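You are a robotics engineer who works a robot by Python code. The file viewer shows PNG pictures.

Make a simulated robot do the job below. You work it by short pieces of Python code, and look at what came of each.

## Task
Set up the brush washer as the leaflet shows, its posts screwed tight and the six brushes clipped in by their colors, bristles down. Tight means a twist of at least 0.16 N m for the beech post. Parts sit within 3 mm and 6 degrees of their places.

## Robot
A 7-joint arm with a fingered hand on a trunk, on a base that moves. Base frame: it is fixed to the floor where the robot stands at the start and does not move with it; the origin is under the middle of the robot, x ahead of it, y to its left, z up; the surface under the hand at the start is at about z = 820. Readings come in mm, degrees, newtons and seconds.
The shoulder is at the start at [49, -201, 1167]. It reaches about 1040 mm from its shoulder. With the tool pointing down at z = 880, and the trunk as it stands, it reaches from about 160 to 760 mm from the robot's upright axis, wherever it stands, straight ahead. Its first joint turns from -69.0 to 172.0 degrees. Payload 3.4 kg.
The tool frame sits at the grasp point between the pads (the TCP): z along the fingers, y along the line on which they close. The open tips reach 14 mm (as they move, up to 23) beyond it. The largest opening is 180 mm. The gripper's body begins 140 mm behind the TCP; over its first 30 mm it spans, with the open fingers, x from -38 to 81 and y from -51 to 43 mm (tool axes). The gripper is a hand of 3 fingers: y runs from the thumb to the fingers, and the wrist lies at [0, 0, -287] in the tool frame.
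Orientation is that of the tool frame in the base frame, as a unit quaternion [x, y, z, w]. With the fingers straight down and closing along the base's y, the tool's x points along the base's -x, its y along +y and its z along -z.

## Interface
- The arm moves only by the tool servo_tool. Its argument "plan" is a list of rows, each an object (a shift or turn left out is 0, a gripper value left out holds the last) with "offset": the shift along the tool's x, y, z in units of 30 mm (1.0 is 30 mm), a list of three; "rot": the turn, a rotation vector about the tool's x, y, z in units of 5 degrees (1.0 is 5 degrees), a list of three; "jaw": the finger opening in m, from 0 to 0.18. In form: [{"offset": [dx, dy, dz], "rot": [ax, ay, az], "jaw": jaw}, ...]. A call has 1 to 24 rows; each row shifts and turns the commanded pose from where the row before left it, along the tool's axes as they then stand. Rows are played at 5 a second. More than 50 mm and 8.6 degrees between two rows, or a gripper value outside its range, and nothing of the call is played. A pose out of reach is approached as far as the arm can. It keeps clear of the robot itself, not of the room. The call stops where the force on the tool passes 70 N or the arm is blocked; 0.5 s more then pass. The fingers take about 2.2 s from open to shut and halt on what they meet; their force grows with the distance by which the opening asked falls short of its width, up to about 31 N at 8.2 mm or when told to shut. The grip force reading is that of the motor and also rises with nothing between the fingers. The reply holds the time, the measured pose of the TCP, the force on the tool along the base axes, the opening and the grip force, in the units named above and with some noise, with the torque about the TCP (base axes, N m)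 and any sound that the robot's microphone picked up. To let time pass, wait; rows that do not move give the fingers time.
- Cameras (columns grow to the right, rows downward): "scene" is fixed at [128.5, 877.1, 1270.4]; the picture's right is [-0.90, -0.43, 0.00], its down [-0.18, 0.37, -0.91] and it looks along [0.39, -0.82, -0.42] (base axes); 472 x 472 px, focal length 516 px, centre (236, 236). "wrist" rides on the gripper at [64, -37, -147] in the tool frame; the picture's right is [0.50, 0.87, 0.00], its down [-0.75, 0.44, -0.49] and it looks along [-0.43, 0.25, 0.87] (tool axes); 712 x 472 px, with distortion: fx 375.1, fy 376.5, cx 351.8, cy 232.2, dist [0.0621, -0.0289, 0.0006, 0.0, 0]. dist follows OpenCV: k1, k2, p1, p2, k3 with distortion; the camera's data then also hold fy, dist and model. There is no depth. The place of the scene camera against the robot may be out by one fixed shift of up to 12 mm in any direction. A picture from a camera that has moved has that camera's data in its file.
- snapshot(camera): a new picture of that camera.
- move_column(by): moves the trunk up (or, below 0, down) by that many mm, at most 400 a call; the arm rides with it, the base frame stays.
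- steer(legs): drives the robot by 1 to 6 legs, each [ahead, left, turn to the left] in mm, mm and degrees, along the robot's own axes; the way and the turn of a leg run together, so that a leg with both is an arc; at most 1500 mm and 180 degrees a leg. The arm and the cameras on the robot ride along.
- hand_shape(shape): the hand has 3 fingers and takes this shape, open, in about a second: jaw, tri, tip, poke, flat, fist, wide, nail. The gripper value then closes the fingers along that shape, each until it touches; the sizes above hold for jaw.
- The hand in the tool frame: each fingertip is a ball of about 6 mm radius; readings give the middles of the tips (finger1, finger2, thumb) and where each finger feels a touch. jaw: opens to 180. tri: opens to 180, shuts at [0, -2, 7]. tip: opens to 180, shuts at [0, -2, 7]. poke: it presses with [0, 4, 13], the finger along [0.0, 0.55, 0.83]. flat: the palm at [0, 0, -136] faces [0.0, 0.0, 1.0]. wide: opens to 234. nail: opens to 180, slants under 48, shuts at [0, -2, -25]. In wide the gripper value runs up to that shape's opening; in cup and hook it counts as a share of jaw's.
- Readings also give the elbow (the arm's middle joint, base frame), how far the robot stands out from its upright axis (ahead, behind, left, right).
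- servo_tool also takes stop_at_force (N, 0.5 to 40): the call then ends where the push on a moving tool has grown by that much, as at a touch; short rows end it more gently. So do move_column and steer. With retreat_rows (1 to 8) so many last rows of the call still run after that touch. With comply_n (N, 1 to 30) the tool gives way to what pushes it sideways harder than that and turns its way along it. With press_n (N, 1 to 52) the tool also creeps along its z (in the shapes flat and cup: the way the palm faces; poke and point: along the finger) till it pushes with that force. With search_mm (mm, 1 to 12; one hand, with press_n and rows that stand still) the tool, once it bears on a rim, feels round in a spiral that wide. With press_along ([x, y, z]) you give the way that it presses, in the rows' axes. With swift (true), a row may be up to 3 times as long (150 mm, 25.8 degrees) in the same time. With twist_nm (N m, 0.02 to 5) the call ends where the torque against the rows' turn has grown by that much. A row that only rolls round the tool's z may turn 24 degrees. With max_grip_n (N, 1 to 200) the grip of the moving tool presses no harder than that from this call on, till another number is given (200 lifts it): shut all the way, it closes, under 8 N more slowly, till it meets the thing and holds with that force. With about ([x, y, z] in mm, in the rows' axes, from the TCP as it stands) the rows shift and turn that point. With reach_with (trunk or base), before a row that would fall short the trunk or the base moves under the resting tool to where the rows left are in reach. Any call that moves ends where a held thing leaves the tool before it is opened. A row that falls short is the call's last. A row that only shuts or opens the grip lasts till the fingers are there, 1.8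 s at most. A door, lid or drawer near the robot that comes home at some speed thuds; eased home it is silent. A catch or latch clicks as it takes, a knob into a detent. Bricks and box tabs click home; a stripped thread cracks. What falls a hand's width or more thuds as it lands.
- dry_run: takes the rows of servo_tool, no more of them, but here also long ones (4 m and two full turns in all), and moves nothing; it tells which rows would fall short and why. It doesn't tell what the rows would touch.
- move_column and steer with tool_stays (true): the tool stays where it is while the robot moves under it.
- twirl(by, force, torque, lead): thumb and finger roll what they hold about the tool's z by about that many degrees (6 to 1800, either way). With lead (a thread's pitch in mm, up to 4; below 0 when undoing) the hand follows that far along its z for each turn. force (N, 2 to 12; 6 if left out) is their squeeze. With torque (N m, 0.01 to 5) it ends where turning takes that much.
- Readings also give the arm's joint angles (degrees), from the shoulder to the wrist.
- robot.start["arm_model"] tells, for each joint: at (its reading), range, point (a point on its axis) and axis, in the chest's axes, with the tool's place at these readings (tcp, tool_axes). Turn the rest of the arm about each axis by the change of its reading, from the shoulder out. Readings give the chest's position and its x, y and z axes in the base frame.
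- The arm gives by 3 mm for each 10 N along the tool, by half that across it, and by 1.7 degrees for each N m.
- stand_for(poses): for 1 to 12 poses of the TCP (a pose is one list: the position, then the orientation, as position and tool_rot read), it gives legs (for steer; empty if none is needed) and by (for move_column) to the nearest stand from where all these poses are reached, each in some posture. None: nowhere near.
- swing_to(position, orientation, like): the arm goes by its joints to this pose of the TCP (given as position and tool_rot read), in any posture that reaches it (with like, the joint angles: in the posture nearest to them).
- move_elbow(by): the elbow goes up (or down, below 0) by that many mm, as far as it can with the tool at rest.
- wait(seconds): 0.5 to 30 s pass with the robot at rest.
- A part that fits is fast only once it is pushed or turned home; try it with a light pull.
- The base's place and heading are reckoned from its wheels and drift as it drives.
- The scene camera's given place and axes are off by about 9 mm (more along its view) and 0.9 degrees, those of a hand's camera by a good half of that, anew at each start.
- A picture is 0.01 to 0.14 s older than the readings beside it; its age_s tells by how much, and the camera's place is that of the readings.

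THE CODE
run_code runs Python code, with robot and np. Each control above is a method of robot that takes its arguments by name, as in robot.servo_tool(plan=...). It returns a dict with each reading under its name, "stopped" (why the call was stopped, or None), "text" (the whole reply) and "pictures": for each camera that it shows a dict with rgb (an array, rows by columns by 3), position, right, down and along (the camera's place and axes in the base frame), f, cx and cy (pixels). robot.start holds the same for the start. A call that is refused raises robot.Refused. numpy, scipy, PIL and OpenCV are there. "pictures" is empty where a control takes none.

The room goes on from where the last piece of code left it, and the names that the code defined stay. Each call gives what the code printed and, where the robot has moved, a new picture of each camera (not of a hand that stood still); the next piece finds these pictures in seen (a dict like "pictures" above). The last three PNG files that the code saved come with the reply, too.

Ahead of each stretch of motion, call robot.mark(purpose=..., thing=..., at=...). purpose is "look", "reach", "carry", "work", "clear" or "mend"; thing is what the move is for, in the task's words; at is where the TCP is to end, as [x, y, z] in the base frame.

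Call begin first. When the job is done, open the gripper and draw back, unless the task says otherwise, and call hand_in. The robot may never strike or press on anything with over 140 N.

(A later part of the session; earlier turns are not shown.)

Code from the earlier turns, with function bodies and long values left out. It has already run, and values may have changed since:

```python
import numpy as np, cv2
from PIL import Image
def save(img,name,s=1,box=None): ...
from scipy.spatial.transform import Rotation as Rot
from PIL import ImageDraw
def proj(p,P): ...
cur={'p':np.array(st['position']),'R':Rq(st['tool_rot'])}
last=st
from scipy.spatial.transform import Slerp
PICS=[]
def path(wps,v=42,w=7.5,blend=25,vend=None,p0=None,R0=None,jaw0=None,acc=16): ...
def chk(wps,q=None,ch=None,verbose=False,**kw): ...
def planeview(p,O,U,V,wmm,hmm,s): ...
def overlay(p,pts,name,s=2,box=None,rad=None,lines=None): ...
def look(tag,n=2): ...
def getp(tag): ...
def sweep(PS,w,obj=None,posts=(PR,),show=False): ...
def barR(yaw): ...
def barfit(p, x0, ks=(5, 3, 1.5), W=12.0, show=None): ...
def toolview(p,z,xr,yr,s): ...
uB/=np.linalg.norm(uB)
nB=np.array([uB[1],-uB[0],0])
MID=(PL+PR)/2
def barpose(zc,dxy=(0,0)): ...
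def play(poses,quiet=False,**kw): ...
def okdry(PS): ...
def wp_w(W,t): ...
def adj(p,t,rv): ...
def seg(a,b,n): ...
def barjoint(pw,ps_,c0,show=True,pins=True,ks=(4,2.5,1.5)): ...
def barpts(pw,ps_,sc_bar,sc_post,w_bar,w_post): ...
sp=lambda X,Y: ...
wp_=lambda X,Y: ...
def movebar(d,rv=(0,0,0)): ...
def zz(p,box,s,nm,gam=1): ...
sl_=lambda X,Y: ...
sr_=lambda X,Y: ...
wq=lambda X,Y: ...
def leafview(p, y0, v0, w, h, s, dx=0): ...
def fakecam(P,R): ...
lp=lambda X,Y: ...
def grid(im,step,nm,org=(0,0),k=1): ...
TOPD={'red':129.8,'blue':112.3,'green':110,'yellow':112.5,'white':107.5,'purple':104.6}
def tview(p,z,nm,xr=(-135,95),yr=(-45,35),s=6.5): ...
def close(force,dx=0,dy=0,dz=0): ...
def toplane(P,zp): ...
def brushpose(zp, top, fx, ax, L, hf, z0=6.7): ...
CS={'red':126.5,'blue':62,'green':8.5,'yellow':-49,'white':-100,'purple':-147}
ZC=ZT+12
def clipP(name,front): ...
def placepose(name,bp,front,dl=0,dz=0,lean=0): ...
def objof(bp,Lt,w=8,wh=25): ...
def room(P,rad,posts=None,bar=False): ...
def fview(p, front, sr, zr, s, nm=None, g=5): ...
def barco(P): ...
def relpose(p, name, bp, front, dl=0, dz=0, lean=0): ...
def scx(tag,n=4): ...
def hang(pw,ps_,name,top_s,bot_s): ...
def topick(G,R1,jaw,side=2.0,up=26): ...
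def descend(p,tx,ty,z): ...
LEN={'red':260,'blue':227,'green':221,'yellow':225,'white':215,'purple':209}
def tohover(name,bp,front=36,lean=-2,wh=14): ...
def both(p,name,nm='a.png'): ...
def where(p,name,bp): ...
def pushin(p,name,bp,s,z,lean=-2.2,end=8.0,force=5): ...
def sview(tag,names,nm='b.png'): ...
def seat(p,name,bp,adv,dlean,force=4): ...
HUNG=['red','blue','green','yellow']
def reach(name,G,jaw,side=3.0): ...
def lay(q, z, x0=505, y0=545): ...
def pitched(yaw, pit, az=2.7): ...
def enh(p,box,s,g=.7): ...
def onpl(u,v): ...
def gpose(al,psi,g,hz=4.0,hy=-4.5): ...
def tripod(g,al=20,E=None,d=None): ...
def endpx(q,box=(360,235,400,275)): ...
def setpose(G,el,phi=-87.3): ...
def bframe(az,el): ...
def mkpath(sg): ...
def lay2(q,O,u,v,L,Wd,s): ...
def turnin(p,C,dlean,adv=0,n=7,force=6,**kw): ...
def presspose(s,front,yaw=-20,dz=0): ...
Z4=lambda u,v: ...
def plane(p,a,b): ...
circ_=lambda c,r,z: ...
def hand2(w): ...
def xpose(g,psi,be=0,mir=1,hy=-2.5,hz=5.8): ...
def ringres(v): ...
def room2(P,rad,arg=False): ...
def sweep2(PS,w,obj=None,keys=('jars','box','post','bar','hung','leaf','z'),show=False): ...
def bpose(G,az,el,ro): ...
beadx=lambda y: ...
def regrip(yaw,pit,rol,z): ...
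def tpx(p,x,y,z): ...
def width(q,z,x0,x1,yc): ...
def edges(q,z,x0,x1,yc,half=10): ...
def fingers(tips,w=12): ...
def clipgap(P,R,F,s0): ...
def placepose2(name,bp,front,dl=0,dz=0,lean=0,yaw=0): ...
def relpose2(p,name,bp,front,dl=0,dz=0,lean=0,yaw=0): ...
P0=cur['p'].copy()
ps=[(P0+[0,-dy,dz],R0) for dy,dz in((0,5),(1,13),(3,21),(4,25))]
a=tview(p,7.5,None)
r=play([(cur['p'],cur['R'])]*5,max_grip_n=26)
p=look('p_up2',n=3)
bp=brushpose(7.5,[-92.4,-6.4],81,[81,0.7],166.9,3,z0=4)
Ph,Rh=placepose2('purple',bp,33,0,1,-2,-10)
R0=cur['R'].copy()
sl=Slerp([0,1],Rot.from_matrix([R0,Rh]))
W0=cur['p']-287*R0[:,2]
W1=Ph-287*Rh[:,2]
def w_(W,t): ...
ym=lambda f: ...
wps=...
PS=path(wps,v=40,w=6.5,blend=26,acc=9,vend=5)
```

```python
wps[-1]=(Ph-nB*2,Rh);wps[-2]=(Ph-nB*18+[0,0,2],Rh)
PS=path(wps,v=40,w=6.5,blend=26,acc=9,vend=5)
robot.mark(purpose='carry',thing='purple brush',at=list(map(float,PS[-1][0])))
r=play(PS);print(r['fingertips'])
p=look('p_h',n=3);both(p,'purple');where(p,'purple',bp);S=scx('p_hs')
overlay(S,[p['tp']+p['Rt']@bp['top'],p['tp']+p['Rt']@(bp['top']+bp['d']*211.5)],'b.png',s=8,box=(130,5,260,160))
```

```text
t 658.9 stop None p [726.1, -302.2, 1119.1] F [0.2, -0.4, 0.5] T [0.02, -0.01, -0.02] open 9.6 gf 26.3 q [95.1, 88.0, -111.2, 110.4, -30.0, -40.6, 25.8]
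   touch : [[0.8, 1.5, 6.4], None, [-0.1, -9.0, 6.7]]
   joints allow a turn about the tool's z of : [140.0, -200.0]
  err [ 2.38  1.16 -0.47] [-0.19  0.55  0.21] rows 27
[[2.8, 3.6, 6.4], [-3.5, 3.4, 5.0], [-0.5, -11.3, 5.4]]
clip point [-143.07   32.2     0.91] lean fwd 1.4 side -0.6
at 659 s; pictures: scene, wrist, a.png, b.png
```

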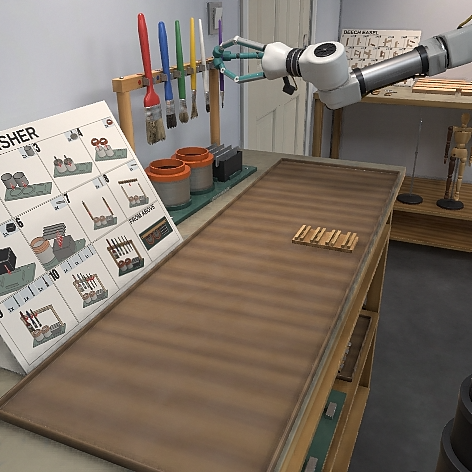

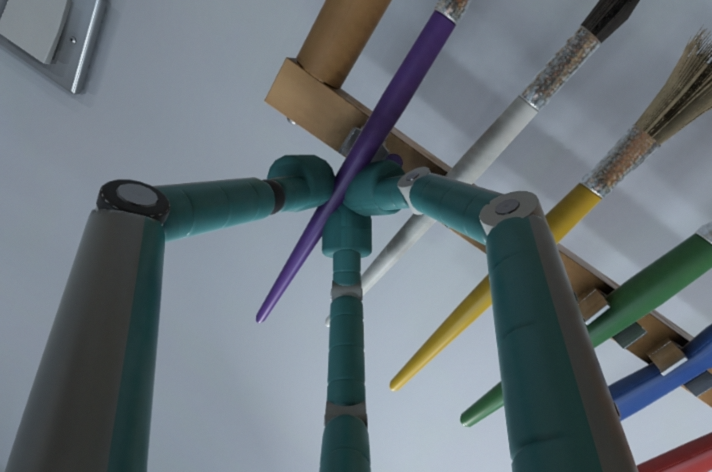

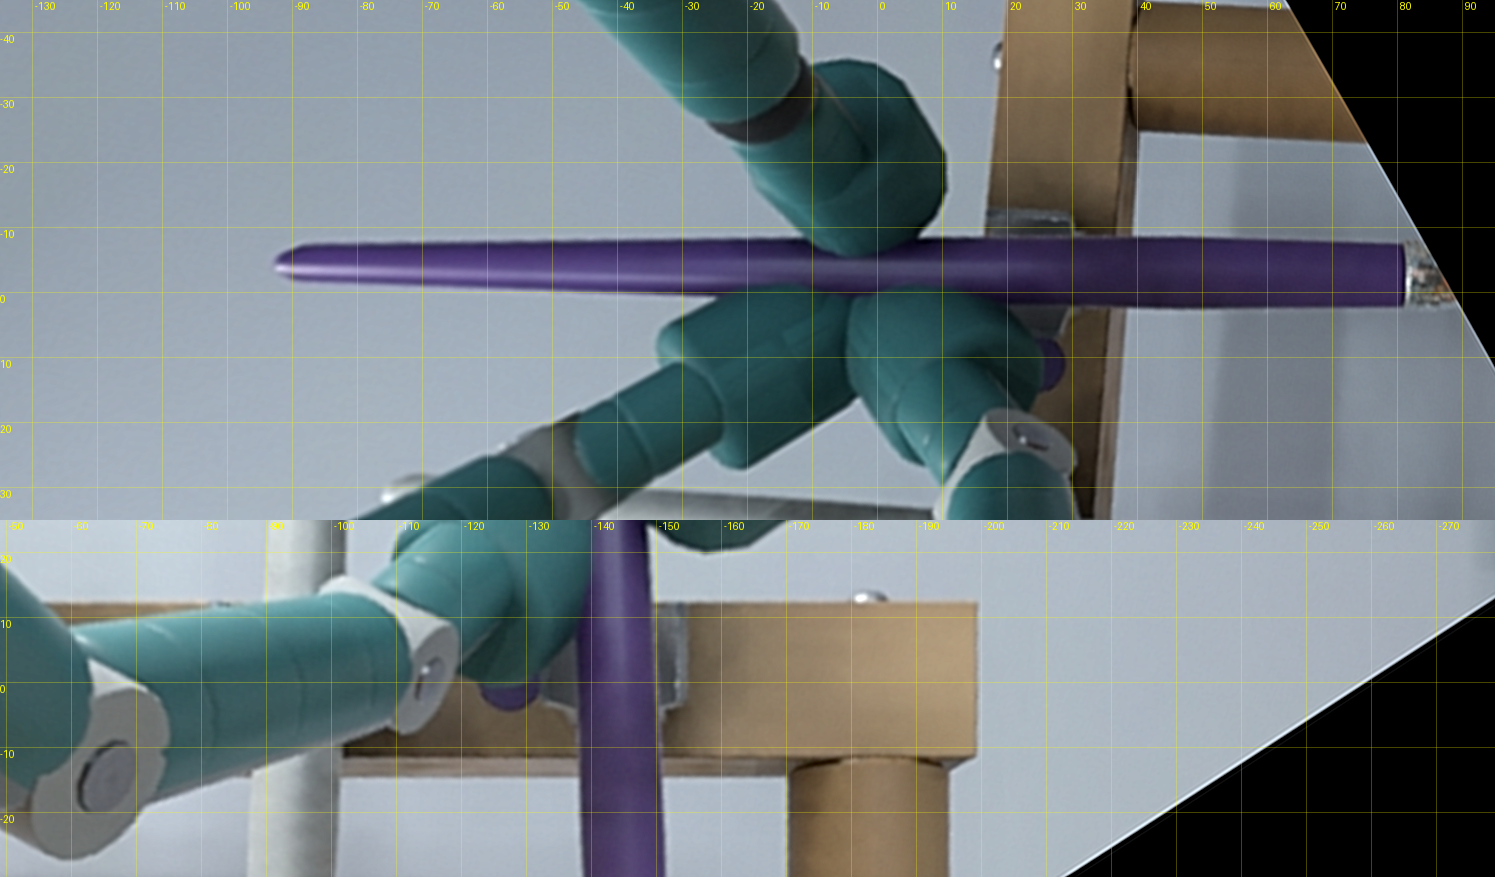

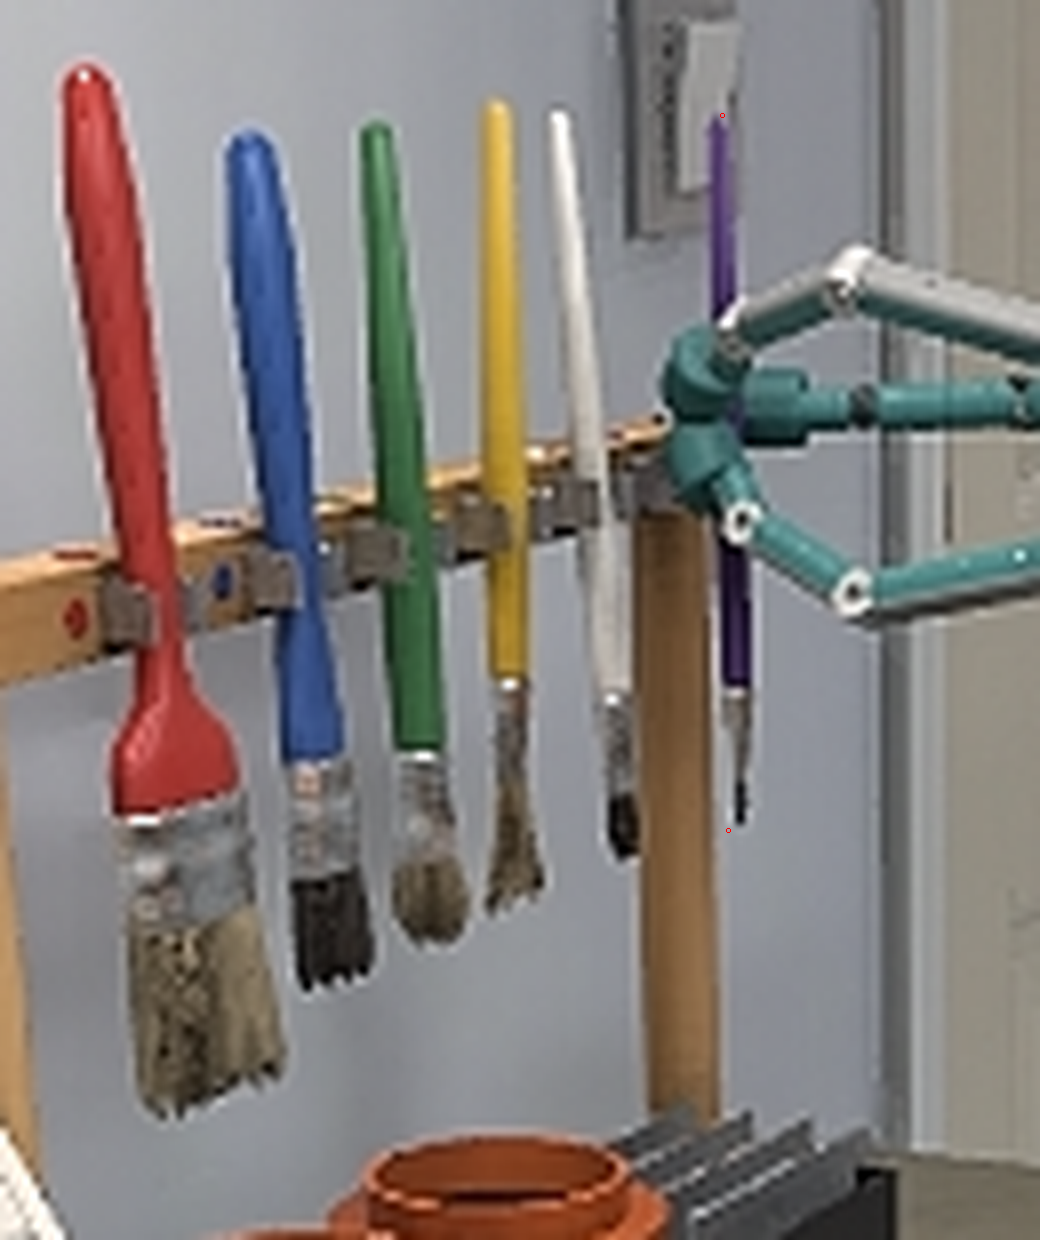

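```python
pts=[]
for z0 in(3,3.5,4):
    b=brushpose(7.5,[-92.8,-4.4],81.2,[81.2,-2.6],166.9,3,z0=z0);where(p,'purple',b)
    E=[p['tp']+p['Rt']@b['top'],p['tp']+p['Rt']@(b['top']+b['d']*211.5)];print('   scene px',[((proj(S,e)+.5-[130,5])*8).round() for e in E])
a=fview(p,18,(-175,-115),(-15,20),14,None,g=5);b_=fview(p,0,(-175,-115),(-15,20),14,None);save(np.vstack([a,b_]),'a.png')
print(barco(p['position']))
```

```text
pinch y -4.3, 86.3 below the end; yaw 0.9 pitch 1.5
clip point [-144.44   33.64    1.06] lean fwd 0.6 side -2.3
   scene px [array([719., 115.]), array([744., 828.])]
pinch y -4.2, 86.2 below the end; yaw 1.0 pitch 1.9
clip point [-144.43   32.98    0.93] lean fwd 1.0 side -2.3
   scene px [array([719., 116.]), array([739., 828.])]
pinch y -4.1, 86.1 below the end; yaw 1.1 pitch 2.4
clip point [-144.42   32.31    0.8 ] lean fwd 1.5 side -2.3
   scene px [array([720., 116.]), array([735., 828.])]
[-149.63  195.23  -40.1 ]
at 659 s; pictures: a.png
```

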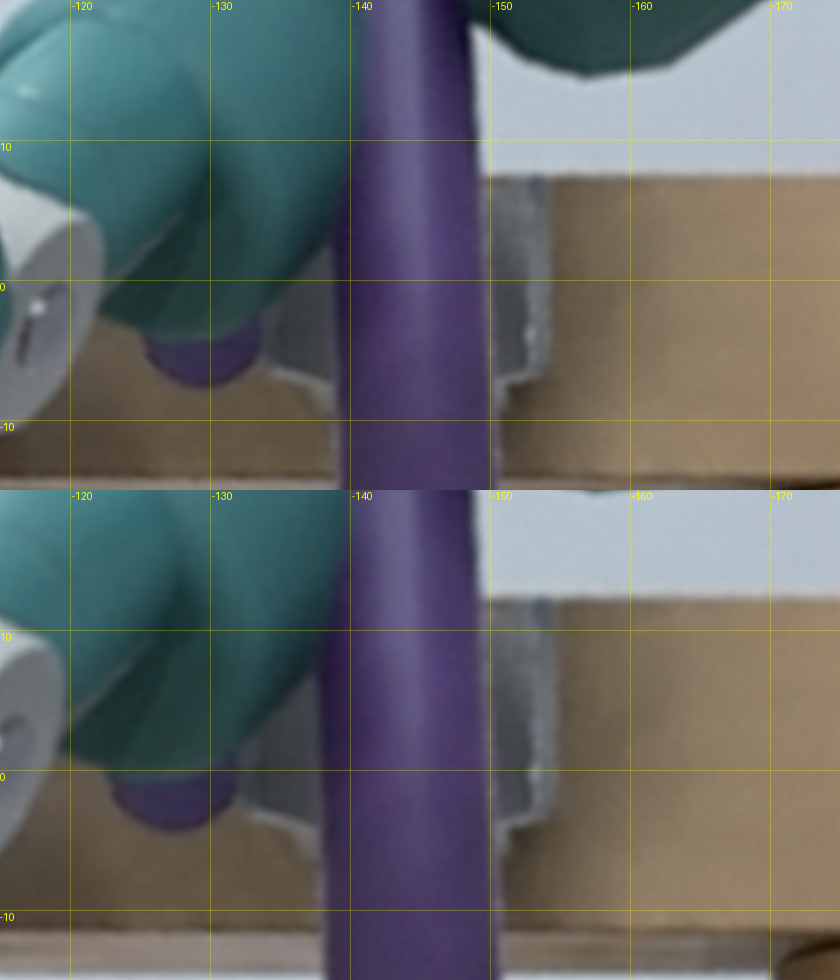

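```python
bp=brushpose(7.5,[-92.8,-4.4],81.2,[81.2,-2.6],166.9,3,z0=3.3)
Pe,Re=placepose2('purple',bp,7.2,0.1,0.9,-1.5,-10);Pe=Pe-np.array([0,1.0,-0.9])
P0=cur['p'].copy();R0=cur['R'].copy();sl=Slerp([0,1],Rot.from_matrix([R0,Re]))
f0=7.2+(Pe-P0)@nB;side=(P0-Pe)+nB*(f0-7.2);print(f0,side)
fr=[32,28,24,20.5,17.3,14.6,12.4,10.6,9.3,8.4,7.7,7.2,7.2];k=[.4,.8,1]+[1]*10
ps=[(Pe-nB*(f-7.2)+side*(1-t),sl(t).as_matrix()) for f,t in zip(fr,k)];assert okdry(ps)
print(clipgap(Pe,Re,fingers(last['fingertips'],10),-144))
robot.mark(purpose='work',thing='purple brush',at=list(map(float,Pe)))
r=play(ps,stop_at_force=6);print(r['fingertips'],barco(r['position']),r.get('heard'))
p=look('p_in',n=3);both(p,'purple');where(p,'purple',bp);S=sview('p_ins',['white','purple'])
```

```text
pinch y -4.3, 86.3 below the end; yaw 0.9 pitch 1.7
36.050132318889055 [ 0.    0.16 -0.91]
{'bar': (np.float64(-2.0), 1), 'jawL': (np.float64(-7.7), 2), 'jawR': (np.float64(3.5), 17), 'yclip': (np.float64(54.7), 7), 'ybrush': (np.float64(59.5), 15)}
t 661.4 stop stopped in row 10: the force on the tool changed by as much as was asked; the commanded pose now lies on the row's line, as far along as the tool got p [750.1, -302.6, 1120.6] F [-2.6, -0.2, -0.5] T [0.01, 0.03, -0.02] open 9.7 gf 25.7 q [94.4, 84.8, -110.2, 106.5, -29.3, -40.0, 28.1]
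   touch : [[1.8, 2.1, 5.5], None, [0.4, -8.4, 5.6]]
   joints allow a turn about the tool's z of : [140.0, -200.0]
   heard : snap
   stopped in row 10 : the force on the tool changed by as much as was asked; the commanded pose now lies on the row's line, as far along as the tool got
STOPPED stopped in row 10: the force on the tool changed by as much as was asked; the commanded pose now lies on the row's line, as far along as the tool got
[[2.8, 3.6, 6.4], [-3.5, 3.4, 5.0], [-0.5, -11.3, 5.4]] [-138.58   12.67   21.2 ] snap
clip point [-144.06   10.19    1.24] lean fwd 1.2 side -0.6
at 661 s; pictures: scene, wrist, a.png, b.png
```

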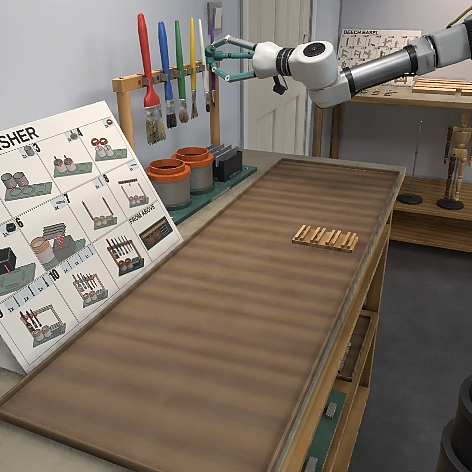

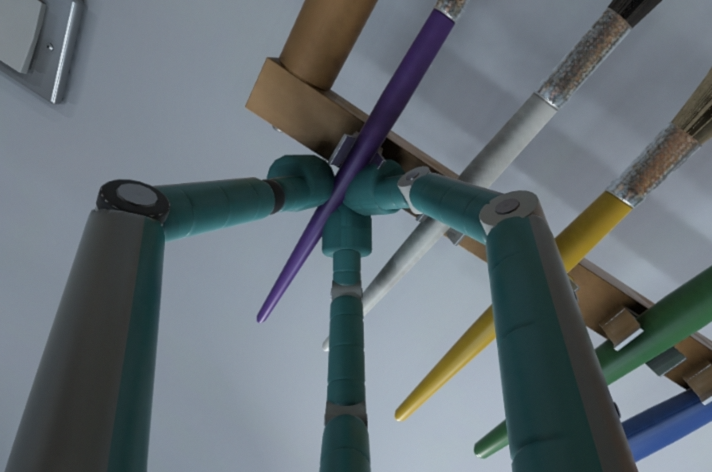

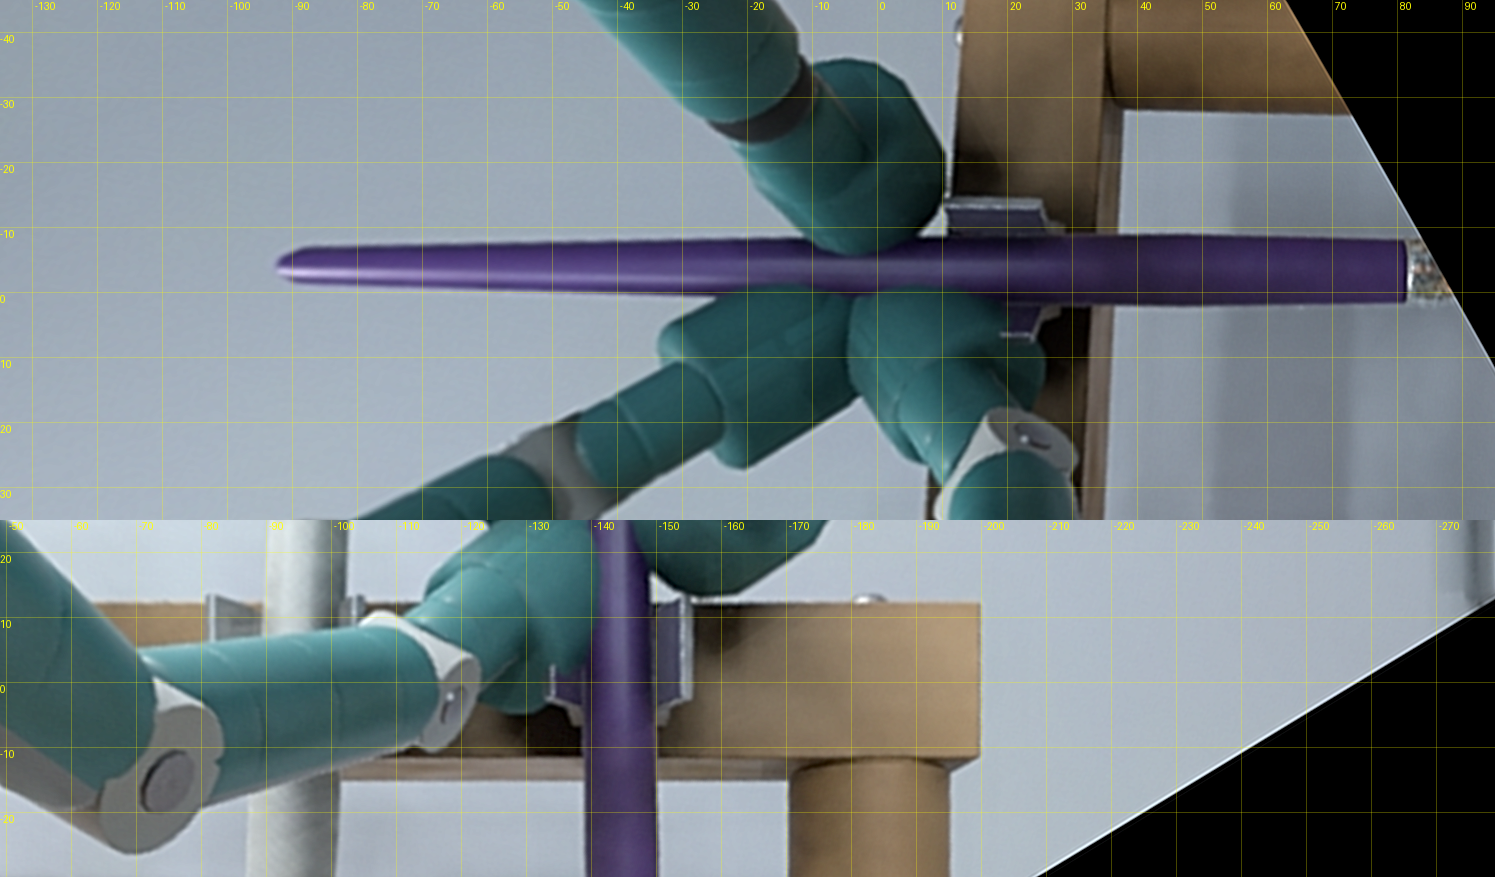

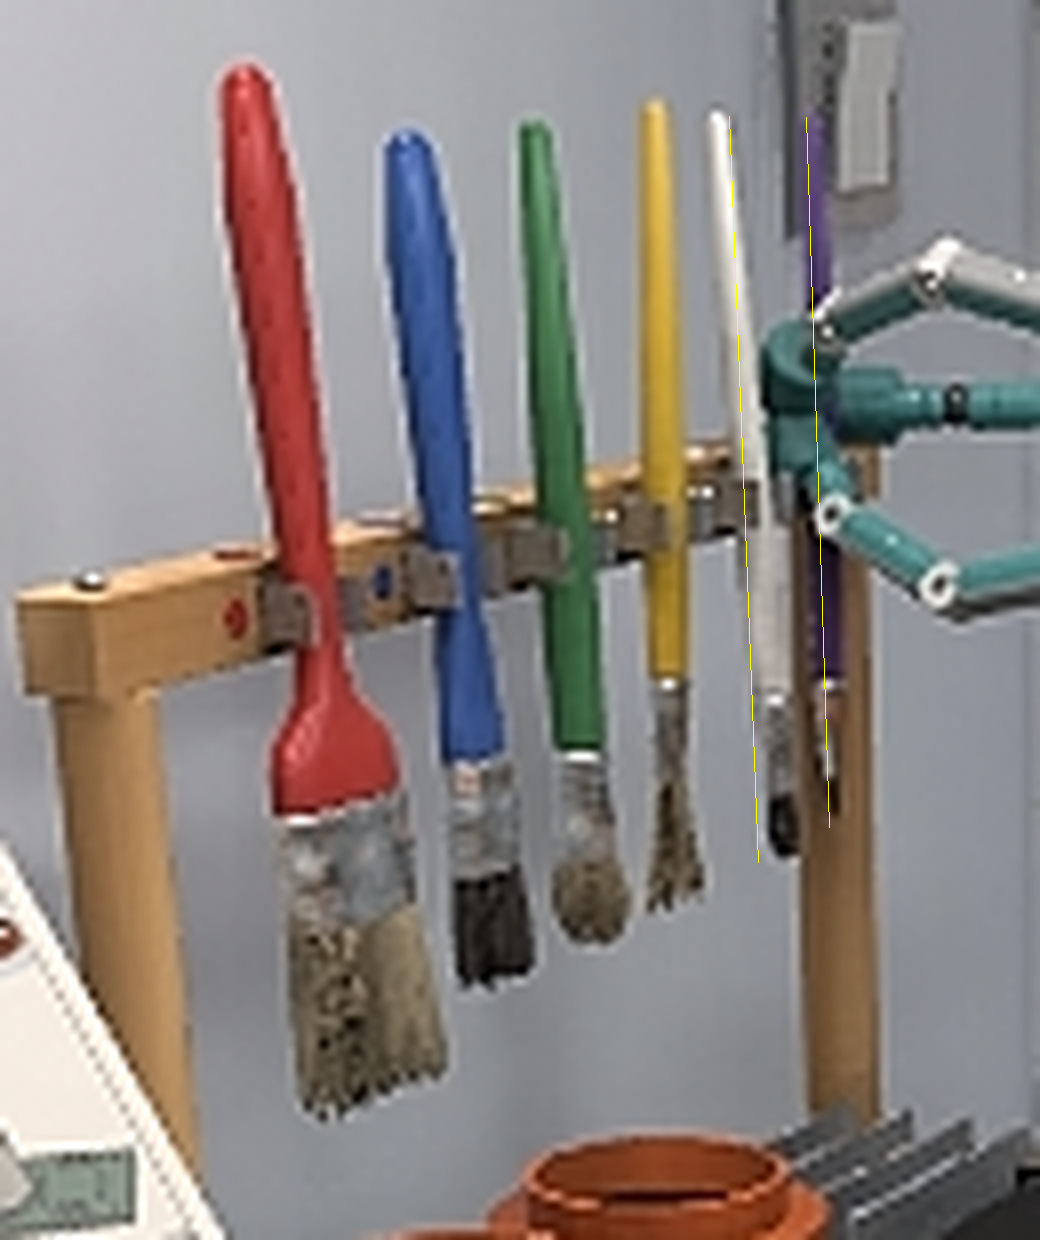

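```python
P0=cur['p'].copy();R0=cur['R'].copy();T=P0-nB*78+uB*4+[0,0,-8]
robot.mark(purpose='clear',thing='purple brush',at=list(map(float,T)))
r=play([(P0-nB*.5+[0,0,.5],R0,20),(P0-nB*1.5+[0,0,1.5],R0)],quiet=True);print(r['opening'],r['force'],r.get('touch'))
assert r['opening']>16
Ps=P0-nB*5+uB*1.5+[0,0,3.5]
PS=[(Ps,R0,None)]+[(x[0],x[1],None) for x in path([(P0-nB*14+uB*3+[0,0,5],R0),(P0-nB*38+uB*4+[0,0,4],R0),(T,R0)],v=24,blend=8,acc=8,vend=7,p0=Ps,R0=R0)]
PS[4]=PS[4][:2]+(45,);print([barco(x[0]).round().tolist() for x in PS]);assert okdry(PS)
r=play(PS)
HUNG.append('purple')
p=look('end1',n=4);S=sview('end1s',['white','purple','yellow','green','blue','red'])
fview(p,10,(-200,60),(-125,60),5.5,'a.png')
```

```text
17.4 [0.4, -0.5, 0.9] [[7.3, 0.9, 4.8], None, [0.0, -8.3, 6.3]]
[[-137.0, 18.0, 25.0], [-136.0, 24.0, 26.0], [-135.0, 37.0, 26.0], [-135.0, 56.0, 24.0], [-135.0, 74.0, 18.0], [-135.0, 85.0, 15.0], [-135.0, 91.0, 13.0]]
t 664.9 stop None p [672.9, -297.5, 1113.3] F [0.1, -0.4, 0.2] T [0.03, 0.0, 0.01] open 45.2 gf 0.0 q [91.3, 95.1, -109.6, 118.5, -33.1, -42.4, 27.6]
   joints allow a turn about the tool's z of : [140.0, -200.0]
  err [ 0.7 -0.5  0.7] [-0.07  0.09  0.09] rows 7
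at 665 s; pictures: scene, wrist, b.png, a.png
```

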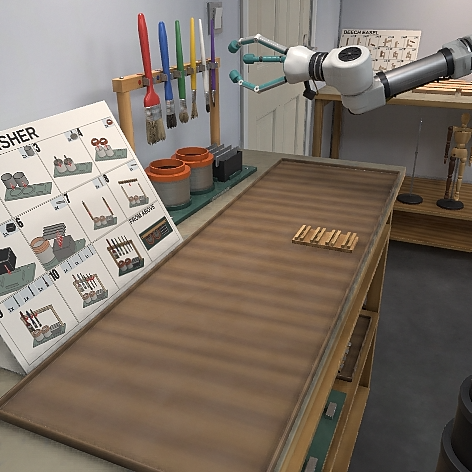

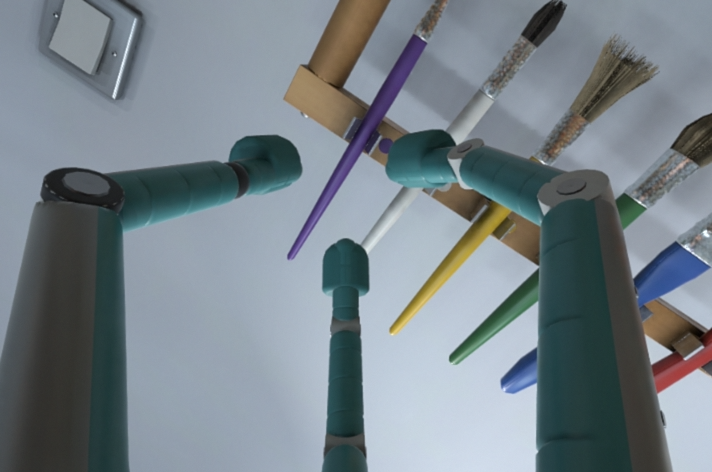

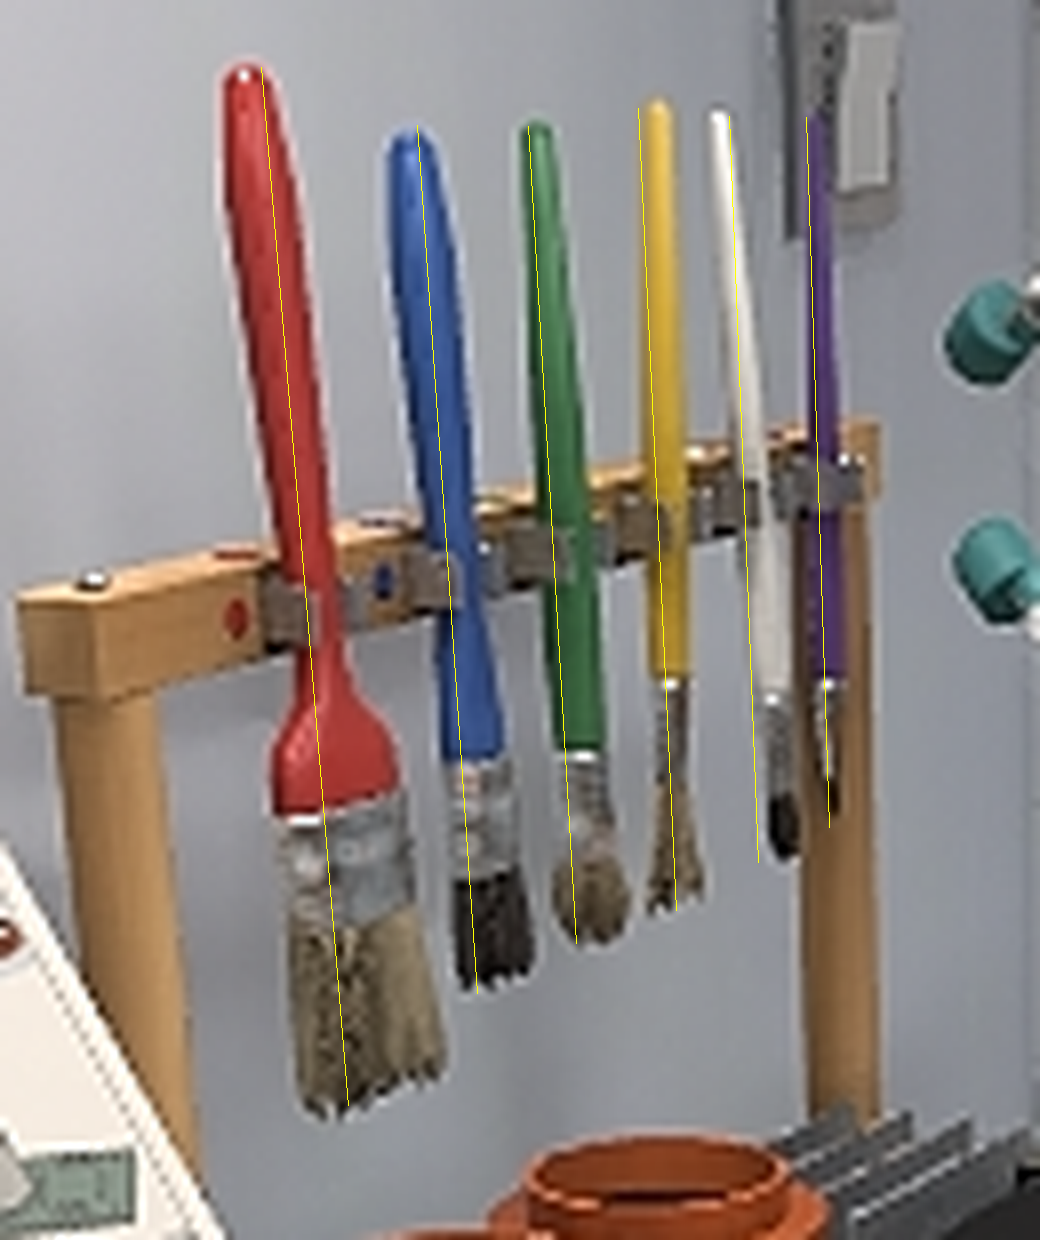

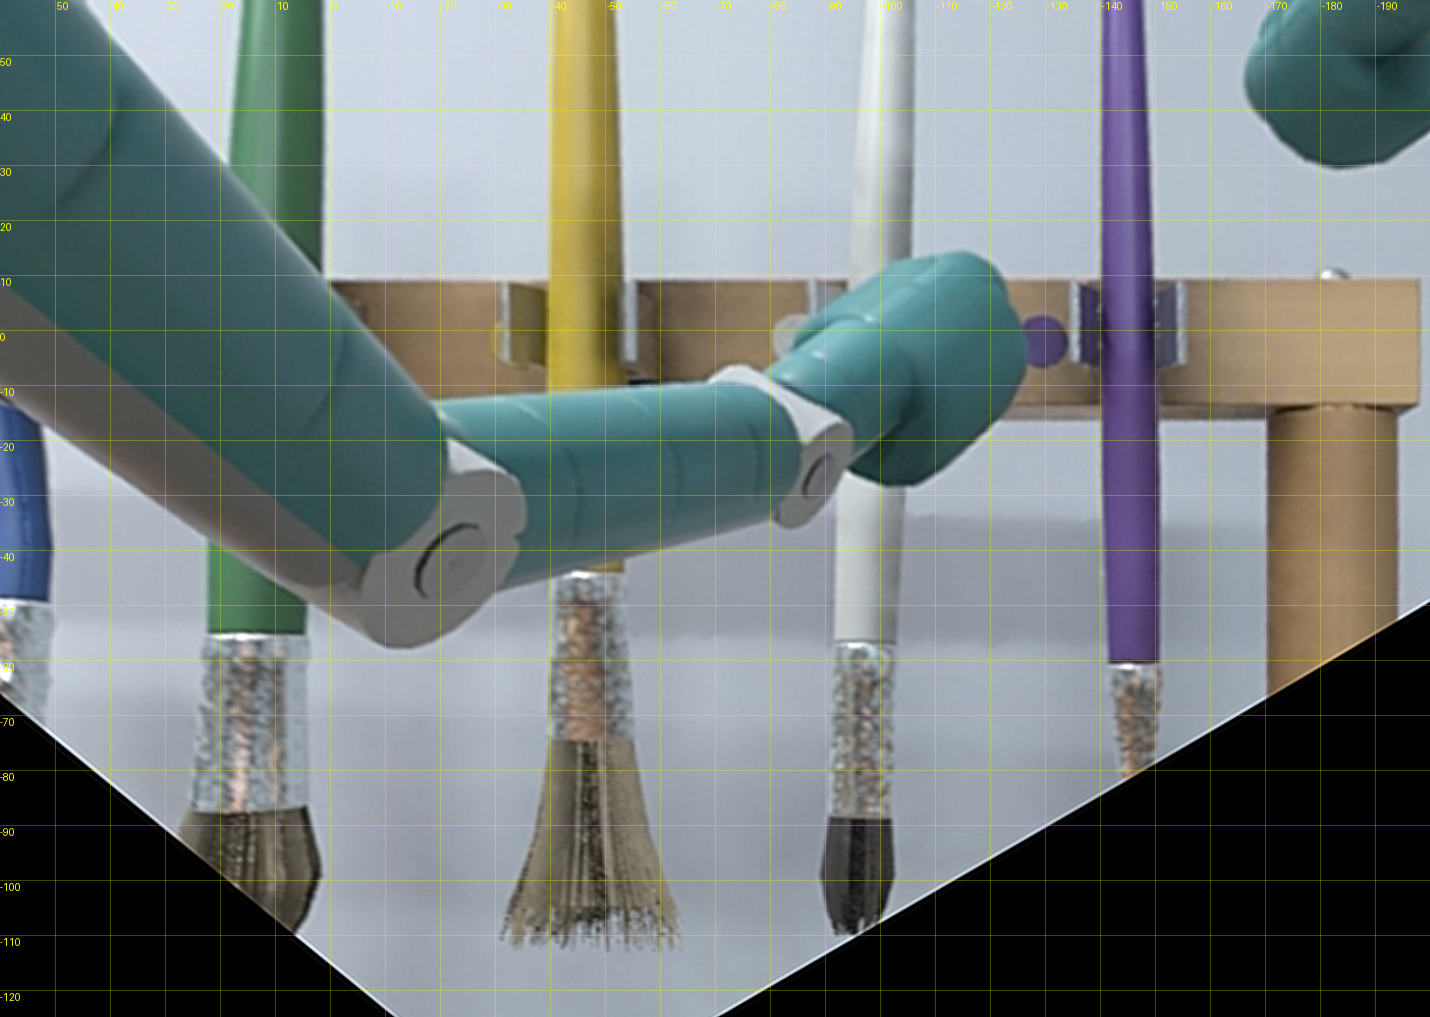

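```python
S=scx('end1s2',n=8)
print([x.get('tag') for x in PICS if x.get('cam')=='scene'])
def crop(q,box,s): 
    return np.array(Image.fromarray(q['rgb']).crop(box).resize(((box[2]-box[0])*s,(box[3]-box[1])*s),Image.BICUBIC))
save(np.hstack([crop(S,(135,130,265,230),11)]),'a.png')
fview(p,10,(-165,130),(-115,140),4,'b.png')
# small shifts of bar and brushes between pictures
def shift(a,b,box):
    A=cv2.cvtColor(a['rgb'],cv2.COLOR_RGB2GRAY).astype(np.float32)[box[1]:box[3],box[0]:box[2]];B=cv2.cvtColor(b['rgb'],cv2.COLOR_RGB2GRAY).astype(np.float32)[box[1]:box[3],box[0]:box[2]]
    W=np.eye(2,3,dtype=np.float32);cc,W=cv2.findTransformECC(A,B,W,cv2.MOTION_TRANSLATION,(3,100,1e-6),None,1);return round(float(W[0,2]),2),round(float(W[1,2]),2),round(cc,3)
for t in('w_h4s','p_hs','p_ins','end1s'):
    q=getp(t)[0];print(t,{k:shift(q,S,b) for k,b in dict(bar=(108,70,135,100),tops=(132,8,185,40),jars=(148,145,215,210),ribs=(212,140,250,185),door=(250,100,300,150)).items()})
```

```text
['scene1', 'scene2', 'scene3', 'scene4', 'scene5', 'sc0', 'sc1', 'sc2', 'sc3', 'sc4', 'sc5', 'sc6', 'sc7', 'sc8', 'sc9', 'sc10', 'sc11', 'sc12', 'sc13', 'sc14', 'sc15', 'l0', 'l1', 'l2', 'l3', 'l4', 'l5', 'sc16', 'sc17', 'sc18', 'sc18', 'sc19', 'sc20', 'sc21', 'sc22', 'sc23', 'sc24', 'sc25', 'sc26', 'sc27', 'sc28', 'sc29', 'sc30', 'g_rel_s', 'y_h_s', 'y_in2_s', 'y_rel_s', 'w_fall', 'w_fall2', 'w_over_s', 'w_h2_s', 'w_in_s', 'w_in3_s', 'w_in4_s', 'w_rel_s', 'w_pp_s', 'w_pr_s', 'w_fall3', 'w_fall4', 'w_x_s', 'w_out_s', 'w_out_s2', 'w_ov2_s', 'w_low2_s', 'w_free2_s', 'w_h3_s', 'w_h4s', 'w_h5s', 'w_in5s', 'w_in6s', 'w_rel6s', 'p_hovs', 'p_beads', 'p_beads2', 'p_dn3s', 'p_hs', 'p_ins', 'end1s', 'end1s2']
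w_h4s {'bar': (0.02, 0.01, 0.998), 'tops': (0.05, -0.02, 0.997), 'jars': (-0.01, -0.0, 0.998), 'ribs': (-0.01, 0.05, 0.993), 'door': (-0.01, 0.02, 0.995)}
p_hs {'bar': (0.04, 0.02, 0.997), 'tops': (0.07, -0.07, 0.993), 'jars': (-0.0, 0.01, 0.998), 'ribs': (-0.02, 0.01, 0.996), 'door': (-0.0, 0.01, 0.995)}
p_ins {'bar': (0.13, 0.05, 0.979), 'tops': (0.26, -0.1, 0.959), 'jars': (-0.01, 0.02, 0.997), 'ribs': (-0.02, 0.04, 0.994), 'door': (-0.01, 0.02, 0.994)}
end1s {'bar': (-0.0, -0.0, 1.0), 'tops': (0.0, 0.0, 1.0), 'jars': (-0.0, -0.0, 1.0), 'ribs': (0.0, 0.0, 1.0), 'door': (-0.0, -0.0, 0.997)}
at 665 s; pictures: a.png, b.png
```

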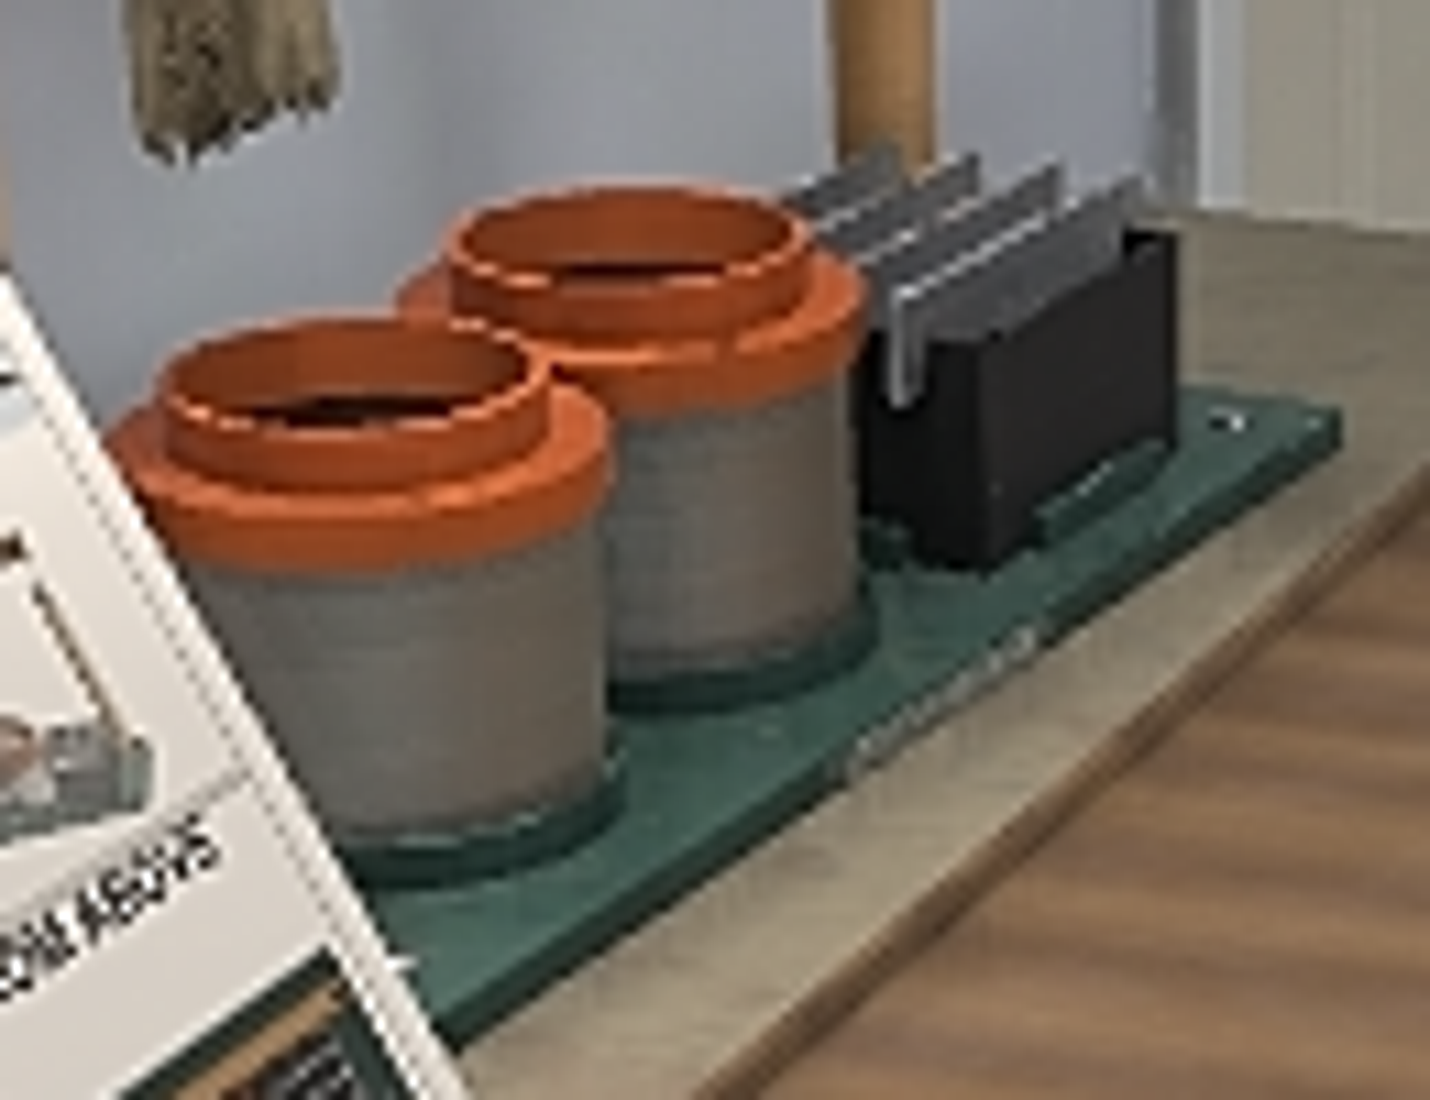

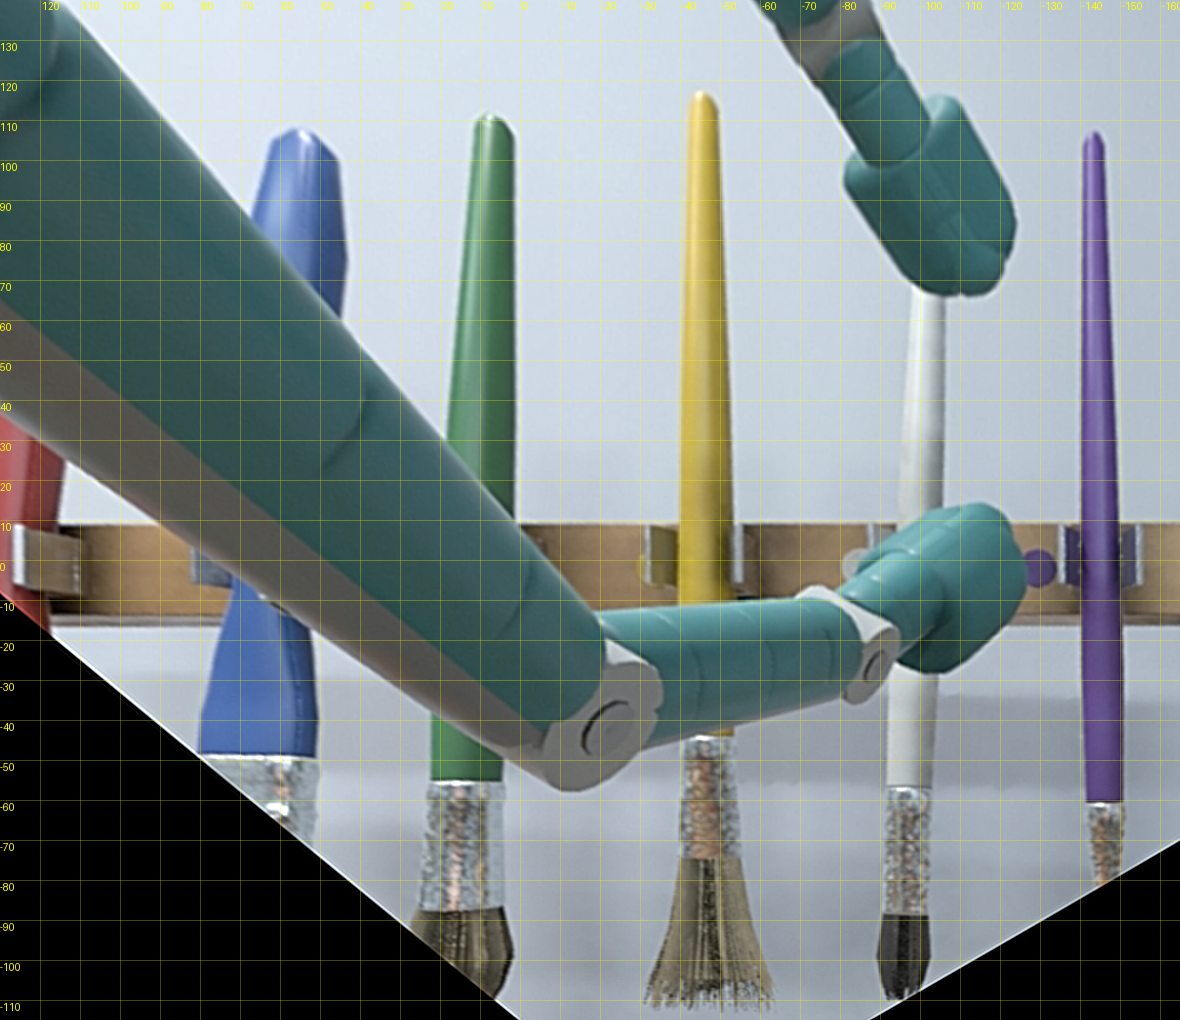

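```python
for t in('sc20','sc25','g_rel_s','y_rel_s'):
    q=getp(t)[0];print(t,{k:shift(q,S,b) for k,b in dict(rib_rear=(208,141,226,152),rib_mid=(214,143,234,156),rib_front=(216,148,240,166),box=(215,160,245,183),rim1=(145,157,192,183),rim2=(171,145,214,168)).items()})
q=getp('y_rel_s')[0]
d=np.abs(q['rgb'].astype(float)*(S['rgb'][135:200,195:255].mean()/q['rgb'][135:200,195:255].mean())-S['rgb']).clip(0,60)*4
save(np.hstack([crop(q,(195,130,255,195),8),crop(S,(195,130,255,195),8),crop({'rgb':d.astype(np.uint8)},(195,130,255,195),8)]),'a.png')
# side view of the row: planes across the bar, through each clip
def sideview(q,s0,sc_=4,fr=(-25,45),zr=(-135,140)):
    O=np.r_[MID,ZC]+uB*s0-nB*(12+fr[0])+[0,0,zr[1]];v=np.array(planeview(q,O,-nB,np.array([0,0,-1.]),fr[1]-fr[0],zr[1]-zr[0],sc_))
    I=Image.fromarray(v);D=ImageDraw.Draw(I,'RGBA')
    for x in range(-20,45,10): X=(x-fr[0])*sc_;D.line([X,0,X,I.height],fill=(255,255,0,70));D.text((X+2,0),str(x),fill=(255,255,0))
    for y in range(-120,140,20): Y=(zr[1]-y)*sc_;D.line([0,Y,I.width,Y],fill=(255,255,0,70));D.text((0,Y+1),str(y),fill=(255,255,0))
    return np.array(I)
save(np.hstack([sideview(S,CS[n],3.6) for n in('red','blue','green','yellow','white','purple')]),'b.png')
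```

```text
sc20 {'rib_rear': (-0.02, 0.0, 0.919), 'rib_mid': (0.05, -0.06, 0.934), 'rib_front': (0.03, 0.01, 0.961), 'box': (0.05, -0.15, 0.963), 'rim1': (-0.09, -0.05, 0.976), 'rim2': (-0.04, -0.01, 0.975)}
sc25 {'rib_rear': (-0.03, 0.1, 0.97), 'rib_mid': (0.02, 0.01, 0.973), 'rib_front': (-0.03, 0.01, 0.988), 'box': (0.01, -0.01, 0.99), 'rim1': (-0.09, -0.05, 0.973), 'rim2': (-0.07, -0.0, 0.97)}
g_rel_s {'rib_rear': (-0.05, 0.12, 0.957), 'rib_mid': (0.03, -0.0, 0.962), 'rib_front': (0.09, -0.03, 0.982), 'box': (0.04, -0.07, 0.984), 'rim1': (-0.04, -0.01, 0.995), 'rim2': (-0.0, -0.01, 0.97)}
y_rel_s {'rib_rear': (-0.06, 0.14, 0.953), 'rib_mid': (-0.02, 0.01, 0.965), 'rib_front': (0.06, -0.05, 0.981), 'box': (0.07, -0.1, 0.977), 'rim1': (-0.02, 0.0, 0.997), 'rim2': (0.02, 0.01, 0.993)}
at 665 s; pictures: a.png, b.png
```

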